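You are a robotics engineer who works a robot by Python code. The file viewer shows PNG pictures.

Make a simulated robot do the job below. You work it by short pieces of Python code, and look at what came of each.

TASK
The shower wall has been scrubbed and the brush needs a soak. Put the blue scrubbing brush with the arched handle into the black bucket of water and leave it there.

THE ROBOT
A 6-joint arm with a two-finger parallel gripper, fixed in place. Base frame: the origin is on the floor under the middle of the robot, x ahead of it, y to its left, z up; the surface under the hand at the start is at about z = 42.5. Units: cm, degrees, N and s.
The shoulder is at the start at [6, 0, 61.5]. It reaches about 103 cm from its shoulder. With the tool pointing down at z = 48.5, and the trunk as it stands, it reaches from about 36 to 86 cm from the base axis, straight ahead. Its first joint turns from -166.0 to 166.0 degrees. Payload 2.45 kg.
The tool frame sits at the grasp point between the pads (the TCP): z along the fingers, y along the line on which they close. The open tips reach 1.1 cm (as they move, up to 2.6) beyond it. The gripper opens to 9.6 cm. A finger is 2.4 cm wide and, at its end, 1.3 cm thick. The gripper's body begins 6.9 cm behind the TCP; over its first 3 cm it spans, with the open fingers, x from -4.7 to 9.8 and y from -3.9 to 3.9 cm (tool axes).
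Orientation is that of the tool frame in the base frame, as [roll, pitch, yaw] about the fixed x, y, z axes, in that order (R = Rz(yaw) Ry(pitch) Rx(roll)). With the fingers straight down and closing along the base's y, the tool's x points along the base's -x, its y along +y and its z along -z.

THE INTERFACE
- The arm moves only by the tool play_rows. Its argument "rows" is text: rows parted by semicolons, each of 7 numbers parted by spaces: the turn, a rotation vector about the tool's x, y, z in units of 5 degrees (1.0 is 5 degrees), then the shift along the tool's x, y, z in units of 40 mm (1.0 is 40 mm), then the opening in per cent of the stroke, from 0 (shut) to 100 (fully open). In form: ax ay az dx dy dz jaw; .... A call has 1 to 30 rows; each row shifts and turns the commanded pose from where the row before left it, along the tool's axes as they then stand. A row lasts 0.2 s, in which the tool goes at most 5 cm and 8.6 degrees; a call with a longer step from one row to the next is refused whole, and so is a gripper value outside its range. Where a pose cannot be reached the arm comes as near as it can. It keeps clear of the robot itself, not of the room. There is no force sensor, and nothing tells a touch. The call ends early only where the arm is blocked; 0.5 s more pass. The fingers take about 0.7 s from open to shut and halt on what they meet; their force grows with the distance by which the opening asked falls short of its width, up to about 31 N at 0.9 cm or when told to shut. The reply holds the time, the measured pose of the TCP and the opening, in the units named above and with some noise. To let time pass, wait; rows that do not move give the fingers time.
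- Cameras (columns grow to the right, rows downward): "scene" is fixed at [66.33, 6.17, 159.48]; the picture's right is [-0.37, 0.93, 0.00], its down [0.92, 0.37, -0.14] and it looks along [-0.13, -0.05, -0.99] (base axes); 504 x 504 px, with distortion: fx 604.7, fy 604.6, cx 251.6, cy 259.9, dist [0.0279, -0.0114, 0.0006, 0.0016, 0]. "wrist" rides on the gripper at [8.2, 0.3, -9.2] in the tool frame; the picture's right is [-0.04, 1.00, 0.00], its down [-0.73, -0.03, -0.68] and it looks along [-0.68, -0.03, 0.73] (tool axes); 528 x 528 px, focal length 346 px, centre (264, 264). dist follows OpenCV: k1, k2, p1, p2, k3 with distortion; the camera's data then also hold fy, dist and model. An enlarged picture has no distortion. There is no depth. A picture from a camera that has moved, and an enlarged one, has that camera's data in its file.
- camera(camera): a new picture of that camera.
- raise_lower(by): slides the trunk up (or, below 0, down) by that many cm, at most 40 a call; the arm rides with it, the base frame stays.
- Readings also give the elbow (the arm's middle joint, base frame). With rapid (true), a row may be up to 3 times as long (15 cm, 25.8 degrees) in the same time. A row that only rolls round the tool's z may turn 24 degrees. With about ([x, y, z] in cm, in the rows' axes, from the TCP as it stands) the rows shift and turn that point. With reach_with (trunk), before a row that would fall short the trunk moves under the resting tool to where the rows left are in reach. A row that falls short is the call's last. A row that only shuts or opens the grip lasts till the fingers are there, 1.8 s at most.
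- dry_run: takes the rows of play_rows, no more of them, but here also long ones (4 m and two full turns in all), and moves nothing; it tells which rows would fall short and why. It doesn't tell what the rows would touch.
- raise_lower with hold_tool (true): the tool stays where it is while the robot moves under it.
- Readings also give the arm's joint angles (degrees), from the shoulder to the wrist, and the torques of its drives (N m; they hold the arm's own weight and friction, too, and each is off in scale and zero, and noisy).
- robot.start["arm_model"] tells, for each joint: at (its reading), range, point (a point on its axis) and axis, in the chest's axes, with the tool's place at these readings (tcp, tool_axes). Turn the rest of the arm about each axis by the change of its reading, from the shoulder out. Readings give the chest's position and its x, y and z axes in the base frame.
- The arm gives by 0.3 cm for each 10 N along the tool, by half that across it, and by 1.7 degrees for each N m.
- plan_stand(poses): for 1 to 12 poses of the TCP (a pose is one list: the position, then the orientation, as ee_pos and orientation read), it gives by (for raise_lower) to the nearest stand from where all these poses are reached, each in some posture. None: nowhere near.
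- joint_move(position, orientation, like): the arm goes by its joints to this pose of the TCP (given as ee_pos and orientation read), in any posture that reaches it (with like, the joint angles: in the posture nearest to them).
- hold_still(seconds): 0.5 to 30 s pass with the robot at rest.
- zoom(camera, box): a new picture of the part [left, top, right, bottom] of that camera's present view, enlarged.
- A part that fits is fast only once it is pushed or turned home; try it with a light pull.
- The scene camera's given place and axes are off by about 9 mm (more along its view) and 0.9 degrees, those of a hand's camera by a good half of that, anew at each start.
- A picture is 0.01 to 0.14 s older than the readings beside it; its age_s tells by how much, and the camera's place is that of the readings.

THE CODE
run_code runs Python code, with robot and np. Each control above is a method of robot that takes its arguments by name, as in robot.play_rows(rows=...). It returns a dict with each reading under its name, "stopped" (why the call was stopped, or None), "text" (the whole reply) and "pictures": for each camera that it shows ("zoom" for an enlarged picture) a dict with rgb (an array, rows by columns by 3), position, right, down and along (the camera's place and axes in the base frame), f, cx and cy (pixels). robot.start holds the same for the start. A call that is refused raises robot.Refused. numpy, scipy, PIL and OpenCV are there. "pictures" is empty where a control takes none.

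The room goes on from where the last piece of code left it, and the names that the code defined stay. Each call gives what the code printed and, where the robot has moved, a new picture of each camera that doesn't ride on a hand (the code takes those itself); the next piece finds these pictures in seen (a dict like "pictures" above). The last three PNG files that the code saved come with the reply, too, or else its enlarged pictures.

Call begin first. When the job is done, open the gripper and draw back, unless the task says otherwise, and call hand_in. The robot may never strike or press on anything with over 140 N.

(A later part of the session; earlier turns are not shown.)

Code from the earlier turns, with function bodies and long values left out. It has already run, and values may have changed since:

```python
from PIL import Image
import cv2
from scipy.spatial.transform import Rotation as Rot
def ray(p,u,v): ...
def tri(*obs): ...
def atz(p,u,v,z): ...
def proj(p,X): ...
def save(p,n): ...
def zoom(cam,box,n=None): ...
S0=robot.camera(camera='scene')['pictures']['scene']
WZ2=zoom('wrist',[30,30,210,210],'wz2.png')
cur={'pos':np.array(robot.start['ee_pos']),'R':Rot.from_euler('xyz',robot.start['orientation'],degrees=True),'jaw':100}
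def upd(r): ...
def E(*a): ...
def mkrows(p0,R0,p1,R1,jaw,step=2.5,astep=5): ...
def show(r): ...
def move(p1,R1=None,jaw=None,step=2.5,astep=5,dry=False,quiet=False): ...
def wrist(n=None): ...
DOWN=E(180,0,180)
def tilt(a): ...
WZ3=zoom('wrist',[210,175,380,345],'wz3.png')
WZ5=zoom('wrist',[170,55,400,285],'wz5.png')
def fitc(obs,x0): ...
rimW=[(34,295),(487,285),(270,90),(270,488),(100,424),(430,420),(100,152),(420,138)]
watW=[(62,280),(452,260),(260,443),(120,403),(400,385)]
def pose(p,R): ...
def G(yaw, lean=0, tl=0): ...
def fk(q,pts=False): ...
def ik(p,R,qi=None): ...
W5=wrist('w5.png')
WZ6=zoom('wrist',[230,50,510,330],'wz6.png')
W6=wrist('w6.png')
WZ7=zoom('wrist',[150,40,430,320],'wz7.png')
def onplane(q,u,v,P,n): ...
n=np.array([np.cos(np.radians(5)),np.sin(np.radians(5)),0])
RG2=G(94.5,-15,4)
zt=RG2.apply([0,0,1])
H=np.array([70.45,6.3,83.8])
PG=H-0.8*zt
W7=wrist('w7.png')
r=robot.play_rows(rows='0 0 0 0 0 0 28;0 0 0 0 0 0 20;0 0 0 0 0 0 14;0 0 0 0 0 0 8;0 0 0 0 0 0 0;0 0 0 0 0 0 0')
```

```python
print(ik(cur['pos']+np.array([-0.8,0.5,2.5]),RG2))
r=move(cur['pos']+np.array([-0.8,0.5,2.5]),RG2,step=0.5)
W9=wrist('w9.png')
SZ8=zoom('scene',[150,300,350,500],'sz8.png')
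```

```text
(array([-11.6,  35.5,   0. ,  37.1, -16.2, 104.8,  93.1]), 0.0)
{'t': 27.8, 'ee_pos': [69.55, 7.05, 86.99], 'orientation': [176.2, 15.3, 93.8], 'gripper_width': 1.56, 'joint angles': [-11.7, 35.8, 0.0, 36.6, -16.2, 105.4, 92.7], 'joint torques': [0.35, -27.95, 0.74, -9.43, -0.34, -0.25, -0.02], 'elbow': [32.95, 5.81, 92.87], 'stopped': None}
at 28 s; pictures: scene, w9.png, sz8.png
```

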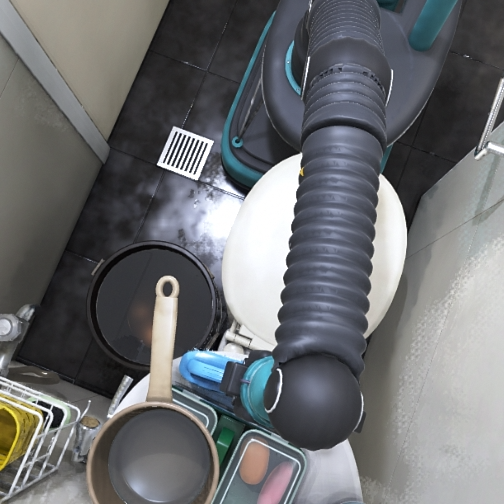

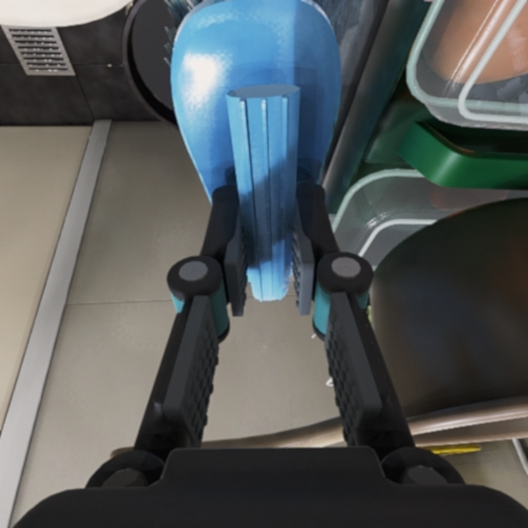

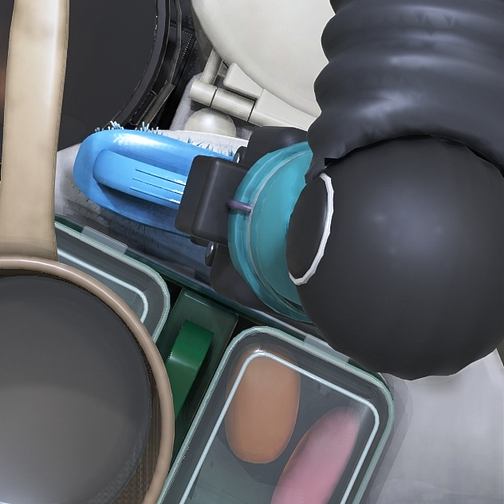

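```python
r=move([47,8.5,87],RG2,step=1.5)
RB=Rot.from_euler('z',70,degrees=True)*RG2
for p_ in ([45,-16,66],[55,-18,50],[65,-17.5,43],[65,-17.5,30]):
    q,e=ik(np.array(p_),RB,[20,30,0,100,0,30,0]);print(p_,q,e,fk(q,True)[2][2:5].round(0).tolist())
r=move([45,0,76],RG2,step=2)
r=move([45,-16,66],RB,step=2,astep=4)
W10=wrist('w10.png')
```

```text
{'t': 31.4, 'ee_pos': [46.96, 8.43, 87.07], 'orientation': [176.0, 15.4, 93.2], 'gripper_width': 1.56, 'joint angles': [-20.0, -1.0, 0.0, 89.2, -15.9, 92.3, 105.5], 'joint torques': [0.52, -12.99, 0.56, -11.13, -0.37, -0.05, -0.07], 'elbow': [9.2, 1.05, 103.3], 'stopped': None}
[45, -16, 66] [ 25.7  -3.5   0.  123.9   9.1  45.5 -15.3] 0.0 [[7.0, -1.0, 103.0], [19.0, -6.0, 101.0], [39.0, -16.0, 87.0]]
[55, -18, 50] [ 22.6  22.    0.  119.   13.6  24.9 -18.2] 0.0 [[24.0, -7.0, 99.0], [34.0, -12.0, 92.0], [49.0, -18.0, 71.0]]
[65, -17.5, 43] [ 18.2  37.9   0.  103.6  11.3  23.7 -11.9] 0.0 [[33.0, -9.0, 92.0], [43.0, -12.0, 85.0], [59.0, -17.0, 64.0]]
[65, -17.5, 30] [ 18.2  52.    0.  101.9  22.6  11.9 -23.7] 0.0 [[39.0, -11.0, 84.0], [48.0, -14.0, 75.0], [59.0, -17.0, 51.0]]
{'t': 33.4, 'ee_pos': [45.01, 0.02, 75.96], 'orientation': [176.0, 15.4, 93.2], 'gripper_width': 1.56, 'joint angles': [-8.9, -6.3, 0.0, 111.1, -16.4, 73.2, 99.5], 'joint torques': [0.41, -10.29, 0.27, -10.33, -0.49, -0.14, 0.05], 'elbow': [5.39, -0.08, 103.45], 'stopped': None}
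{'t': 37.5, 'ee_pos': [45.07, -15.92, 66.05], 'orientation': [175.5, 15.4, 163.6], 'gripper_width': 1.56, 'joint angles': [25.6, -3.5, 0.0, 123.8, 9.4, 45.5, -15.4], 'joint torques': [0.19, -11.63, 0.51, -10.09, 0.1, -0.5, 0.07], 'elbow': [7.36, -0.4, 103.65], 'stopped': None}
at 38 s; pictures: scene, w10.png
```

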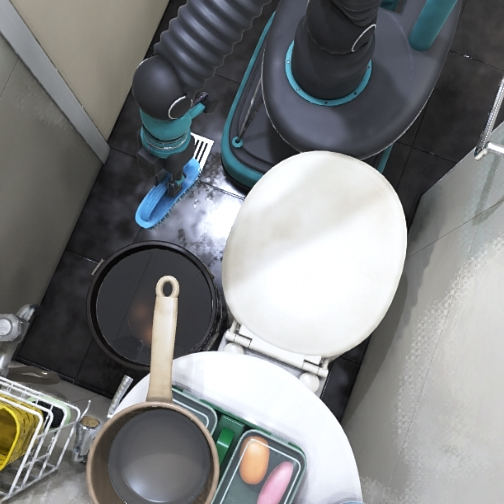

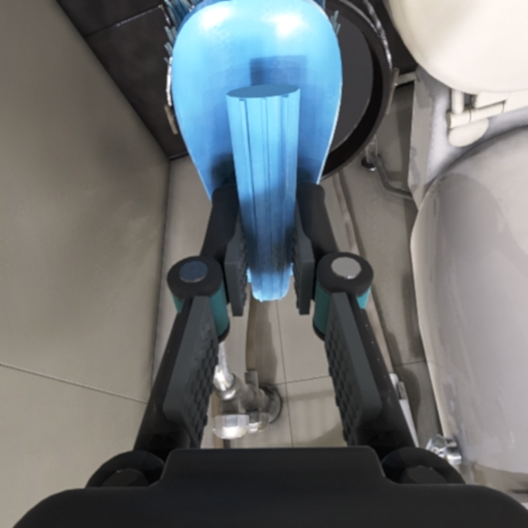

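```python
rim2=[(43,230),(180,103),(290,466),(437,340),(100,130),(120,398),(380,443),(62,315)]
wat2=[(82,230),(290,433),(408,340),(120,345),(200,407),(370,412)]
print(fitc([(WZ2,rim2),(WZ5,rimW)],[63,-18,28,14]))
print(fitc([(WZ2,wat2),(WZ5,watW)],[63,-18,24,13]))
r=move([56,-17,52],RB,step=2)
r=move([64,-16.8,42],RB,step=1.5)
W11=wrist('w11.png')
SZ9=zoom('scene',[70,215,240,385],'sz9.png')
```

```text
(array([ 63.84, -16.27,  32.44,  14.02]), array([ 0.24,  0.09, -0.32,  0.56, -0.08,  0.42,  0.  ,  0.25,  0.01,
       -0.26, -0.24,  0.01, -0.58,  0.06, -0.06, -0.1 ]))
(array([ 63.49, -16.58,  29.78,  12.44]), array([-0.16, -0.07, -0.12,  0.28, -0.2 ,  0.2 , -0.06,  0.08, -0.22,
        0.23,  0.05]))
{'t': 39.7, 'ee_pos': [55.96, -17.15, 51.84], 'orientation': [175.5, 15.4, 163.6], 'gripper_width': 1.56, 'joint angles': [21.2, 20.7, 0.0, 117.4, 12.1, 27.5, -15.3], 'joint torques': [0.55, -20.48, 0.28, -8.12, 0.22, -0.49, -0.11], 'elbow': [23.33, -6.58, 99.06], 'stopped': None}
{'t': 42.0, 'ee_pos': [64.11, -16.65, 42.15], 'orientation': [176.2, 15.3, 163.5], 'gripper_width': 1.56, 'joint angles': [17.6, 37.8, 0.0, 105.8, 11.6, 21.4, -11.9], 'joint torques': [0.49, -26.65, 0.45, -7.6, 0.21, -0.53, -0.09], 'elbow': [33.19, -8.68, 92.0], 'stopped': None}
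at 42 s; pictures: scene, w11.png, sz9.png
```

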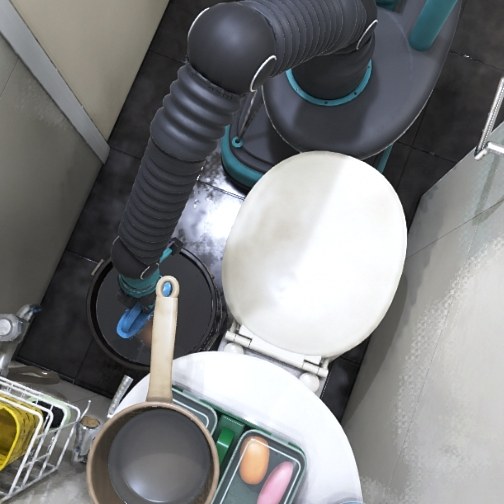

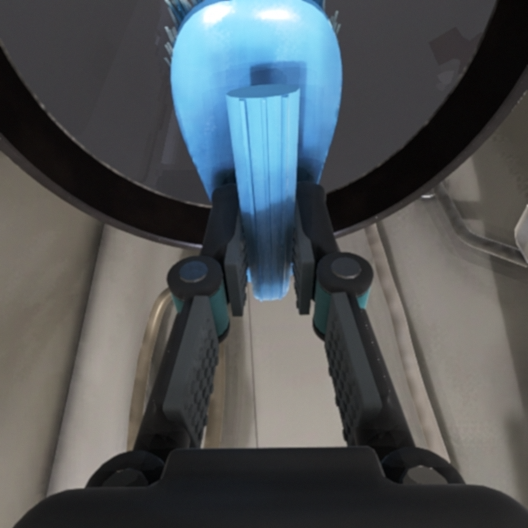

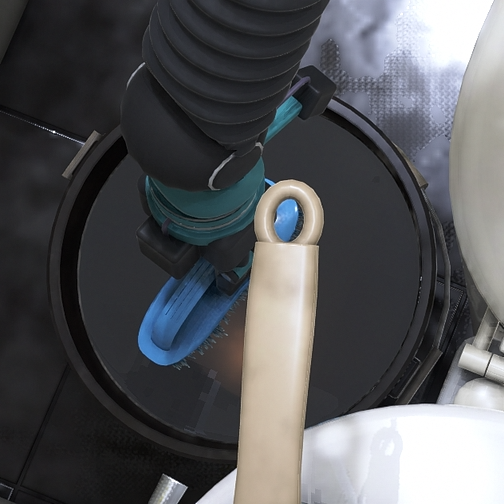

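```python
rim11=[(0,150),(50,192),(104,224),(160,243),(200,250),(340,238),(380,220),(440,183),(490,138),(527,92)]
wat11=[(0,56),(30,95),(70,138),(110,168),(160,192),(200,204),(330,190),(380,162),(430,118),(470,62),(497,2)]
print(fitc([(WZ2,rim2),(WZ5,rimW),(W11,rim11)],[63,-18,28,14]))
print(fitc([(WZ5,rimW),(W11,rim11)],[63,-18,28,14]))
print(fitc([(WZ2,wat2),(WZ5,watW),(W11,wat11)],[63,-18,24,13]))
print(fitc([(WZ5,watW),(W11,wat11)],[63,-18,24,13]))
WZ9=zoom('wrist',[0,0,264,264],'wz9.png')
WZ10=zoom('wrist',[264,0,528,264],'wz10.png')
print('bristle foot',tri((WZ3,452,130),(W5,275,40)), atz(WZ3,452,130,77))
```

```text
(array([ 63.59, -16.09,  33.1 ,  13.89]), array([ 0.16,  0.12, -0.31,  0.68, -0.1 ,  0.33,  0.08,  0.15,  0.17,
       -0.51, -0.16, -0.23, -0.55, -0.28,  0.11, -0.18, -0.12, -0.01,
        0.12,  0.01, -0.11,  0.23,  0.07,  0.13,  0.15,  0.08]))
(array([ 63.28, -16.07,  33.52,  13.57]), array([ 0.37, -0.37, -0.03, -0.01, -0.32, -0.1 ,  0.28, -0.05, -0.22,
       -0.1 ,  0.05, -0.04, -0.14,  0.23,  0.08,  0.14,  0.15,  0.08]))
(array([ 63.46, -16.32,  29.66,  12.48]), array([ 0.06, -0.01, -0.41,  0.57,  0.02,  0.07,  0.16, -0.21, -0.15,
        0.47, -0.11, -0.02, -0.19, -0.21, -0.25, -0.35, -0.23, -0.04,
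        0.05,  0.23,  0.28,  0.25]))
(array([ 63.67, -16.28,  29.19,  12.73]), array([ 0.07, -0.37, -0.21,  0.42, -0.23,  0.13, -0.04, -0.05, -0.1 ,
       -0.21, -0.11, -0.  ,  0.06,  0.22,  0.25,  0.21]))
bristle foot (array([67.97, 12.12, 78.27]), [0.19, 0.19]) [69.15 12.67 77.  ]
at 42 s; pictures: wz9.png, wz10.png
```

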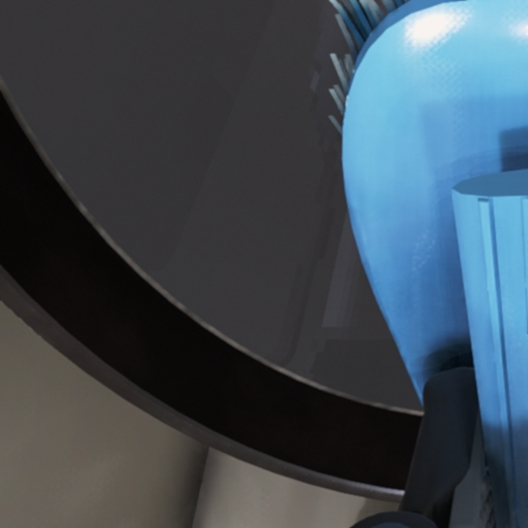

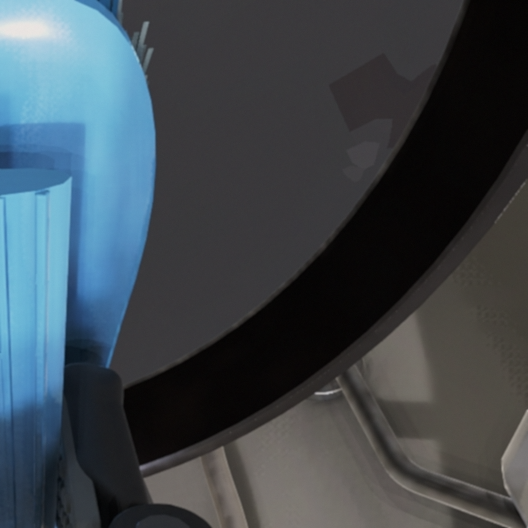

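```python
r=move([62.8,-16.2,38],RB,step=0.8)
r=move([62.8,-16.2,33.2],RB,step=0.6)
r=robot.hold_still(seconds=0.7);upd(r);show(r)
W12=wrist('w12.png')
SZ10=zoom('scene',[70,215,240,385],'sz10.png')
```

```text
{'t': 43.5, 'ee_pos': [62.79, -16.46, 37.82], 'orientation': [176.2, 15.3, 163.5], 'gripper_width': 1.56, 'joint angles': [17.7, 41.1, 0.0, 108.4, 15.9, 15.7, -16.5], 'joint torques': [0.07, -26.59, 0.71, -6.68, 0.06, -0.43, 0.03], 'elbow': [34.65, -9.04, 89.97], 'stopped': None}
{'t': 45.6, 'ee_pos': [62.76, -16.06, 32.98], 'orientation': [175.7, 15.1, 163.5], 'gripper_width': 1.56, 'joint angles': [17.5, 46.5, 0.0, 107.8, 23.2, 11.7, -23.6], 'joint torques': [-0.11, -26.65, -0.16, -6.3, 0.16, -0.23, -0.06], 'elbow': [37.46, -9.92, 87.28], 'stopped': None}
{'t': 46.3, 'ee_pos': [62.77, -16.06, 33.01], 'orientation': [175.7, 15.2, 163.4], 'gripper_width': 1.56, 'joint angles': [17.5, 46.4, 0.0, 107.8, 23.2, 11.7, -23.5], 'joint torques': [0.1, -26.53, 0.37, -6.1, 0.03, -0.36, 0.01], 'elbow': [37.46, -9.92, 87.28], 'stopped': None}
at 46 s; pictures: scene, w12.png, sz10.png
```

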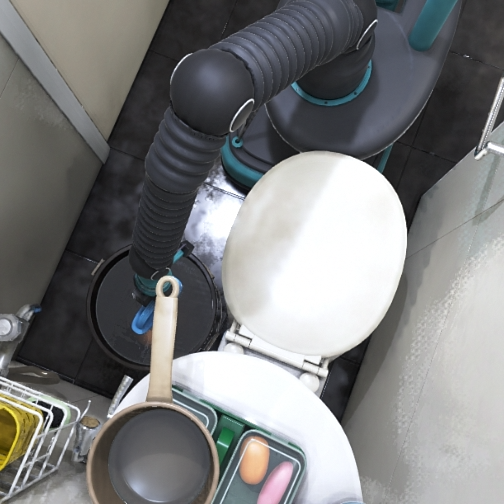

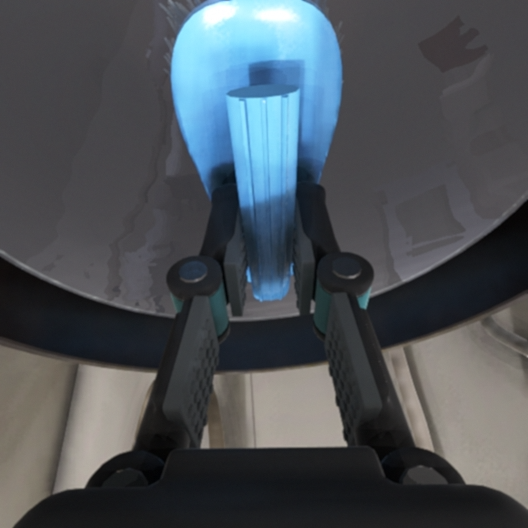

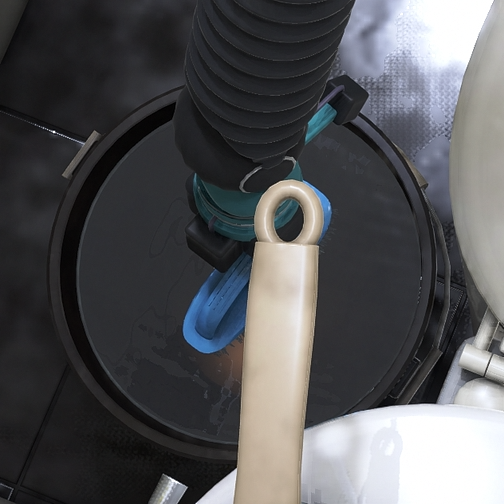

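```python
r=robot.play_rows(rows='0 0 0 0 0 0 20;0 0 0 0 0 0 35;0 0 0 0 0 0 55;0 0 0 0 0 0 75');upd(r);show(r);cur['jaw']=75
r=robot.hold_still(seconds=1.0);upd(r)
W13=wrist('w13.png')
r=move([61,-16.2,45],RB,step=1.2)
W14=wrist('w14.png')
SZ11=zoom('scene',[70,215,240,385],'sz11.png')
```

```text
{'t': 48.3, 'ee_pos': [62.78, -16.06, 32.97], 'orientation': [175.6, 15.0, 163.3], 'gripper_width': 7.21, 'joint angles': [17.5, 46.5, 0.0, 107.8, 23.2, 11.7, -23.5], 'joint torques': [0.27, -27.01, 0.24, -5.94, 0.11, -0.4, -0.04], 'elbow': [37.34, -9.91, 87.32], 'stopped': None}
{'t': 52.0, 'ee_pos': [60.79, -16.28, 45.49], 'orientation': [176.0, 15.4, 163.4], 'gripper_width': 7.21, 'joint angles': [18.2, 31.2, 0.0, 111.8, 11.7, 22.1, -12.4], 'joint torques': [0.23, -23.74, 0.54, -7.5, 0.15, -0.45, -0.03], 'elbow': [29.35, -7.77, 95.2], 'stopped': None}
at 52 s; pictures: scene, w13.png, w14.png, sz11.png
```

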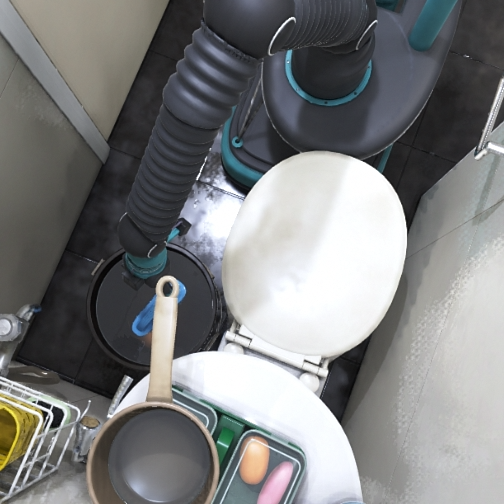

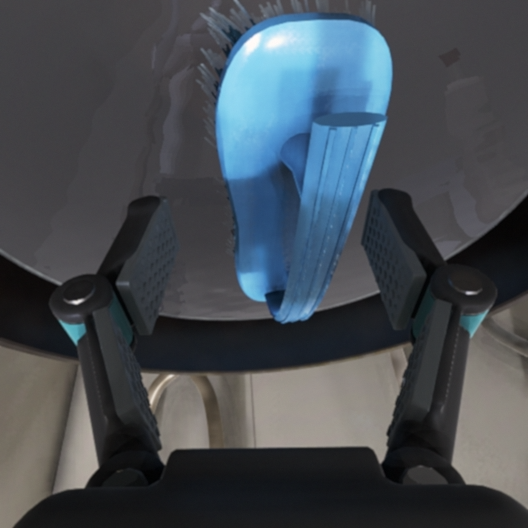

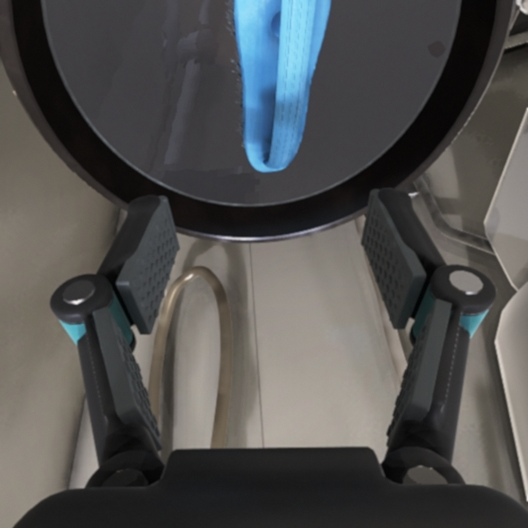

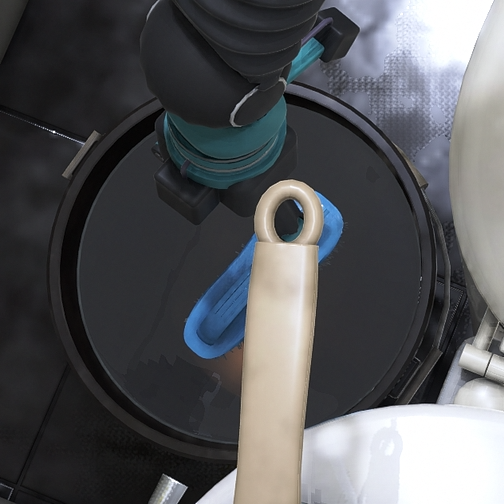

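```python
r=move([54,-17,54],RB,step=2,jaw=100)
r=move([45,-17,66],DOWN,step=2,astep=4)
r=robot.hold_still(seconds=5);upd(r)
W15=wrist()
WZ11=zoom('wrist',[150,40,410,300],'wz11.png')
S1=robot.camera(camera='scene')['pictures']['scene']
Image.fromarray(np.hstack([S0['rgb'],S1['rgb'],cv2.absdiff(S0['rgb'],S1['rgb'])])).save('cmp.png')
```

```text
{'t': 53.7, 'ee_pos': [54.21, -16.65, 53.75], 'orientation': [176.0, 15.5, 163.4], 'gripper_width': 9.6, 'joint angles': [21.4, 16.8, 0.0, 119.7, 10.9, 28.9, -14.2], 'joint torques': [0.09, -17.9, 0.05, -8.97, 0.02, -0.29, 0.05], 'elbow': [20.88, -5.64, 100.11], 'stopped': None}
{'t': 55.8, 'ee_pos': [45.12, -17.05, 66.15], 'orientation': [179.8, -0.1, 179.6], 'gripper_width': 9.6, 'joint angles': [23.7, 3.9, 0.0, 114.0, 0.2, 62.3, -23.4], 'joint torques': [-0.33, -13.67, 0.13, -9.89, -0.1, 0.03, 0.07], 'elbow': [12.1, -2.67, 102.39], 'stopped': None}
at 61 s; pictures: scene, wz11.png, cmp.png
```

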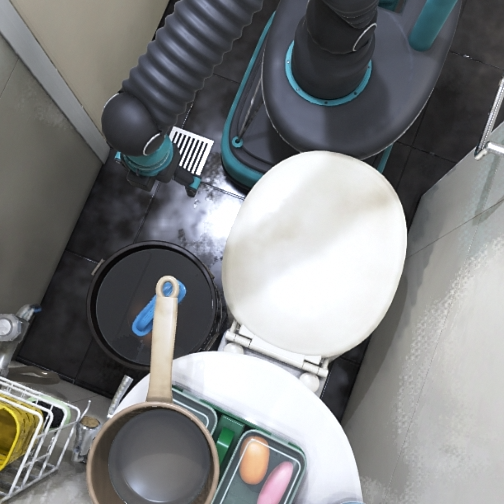

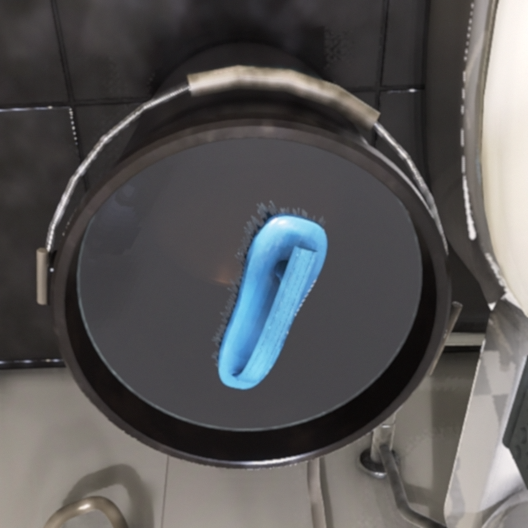

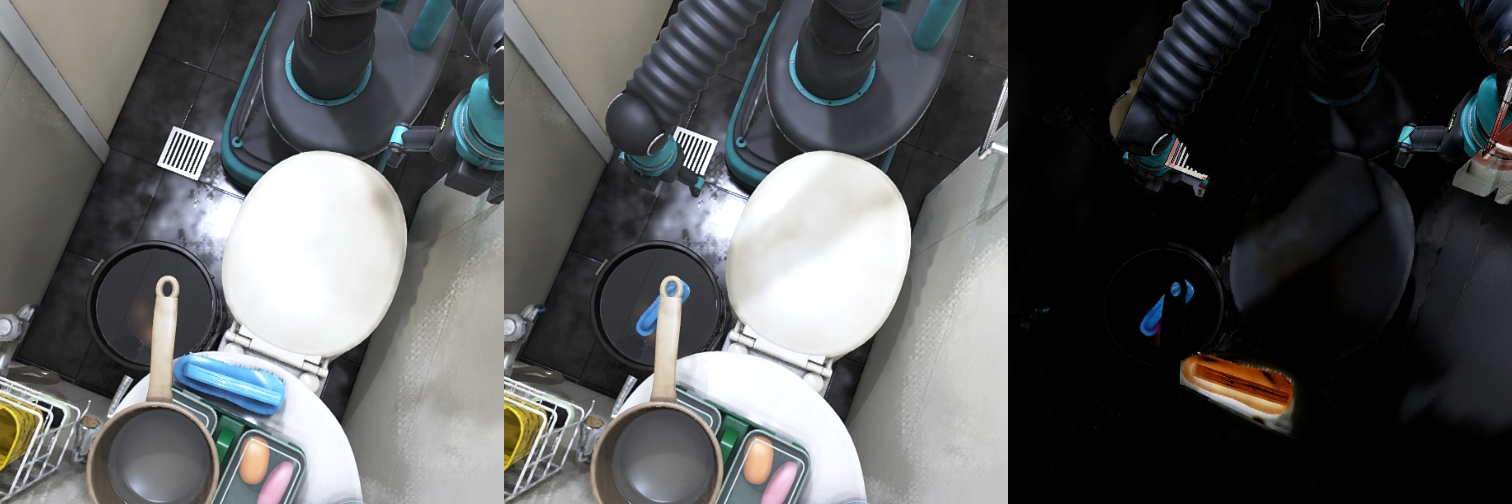

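Request:
hand_in()

```text
Handed in.
```

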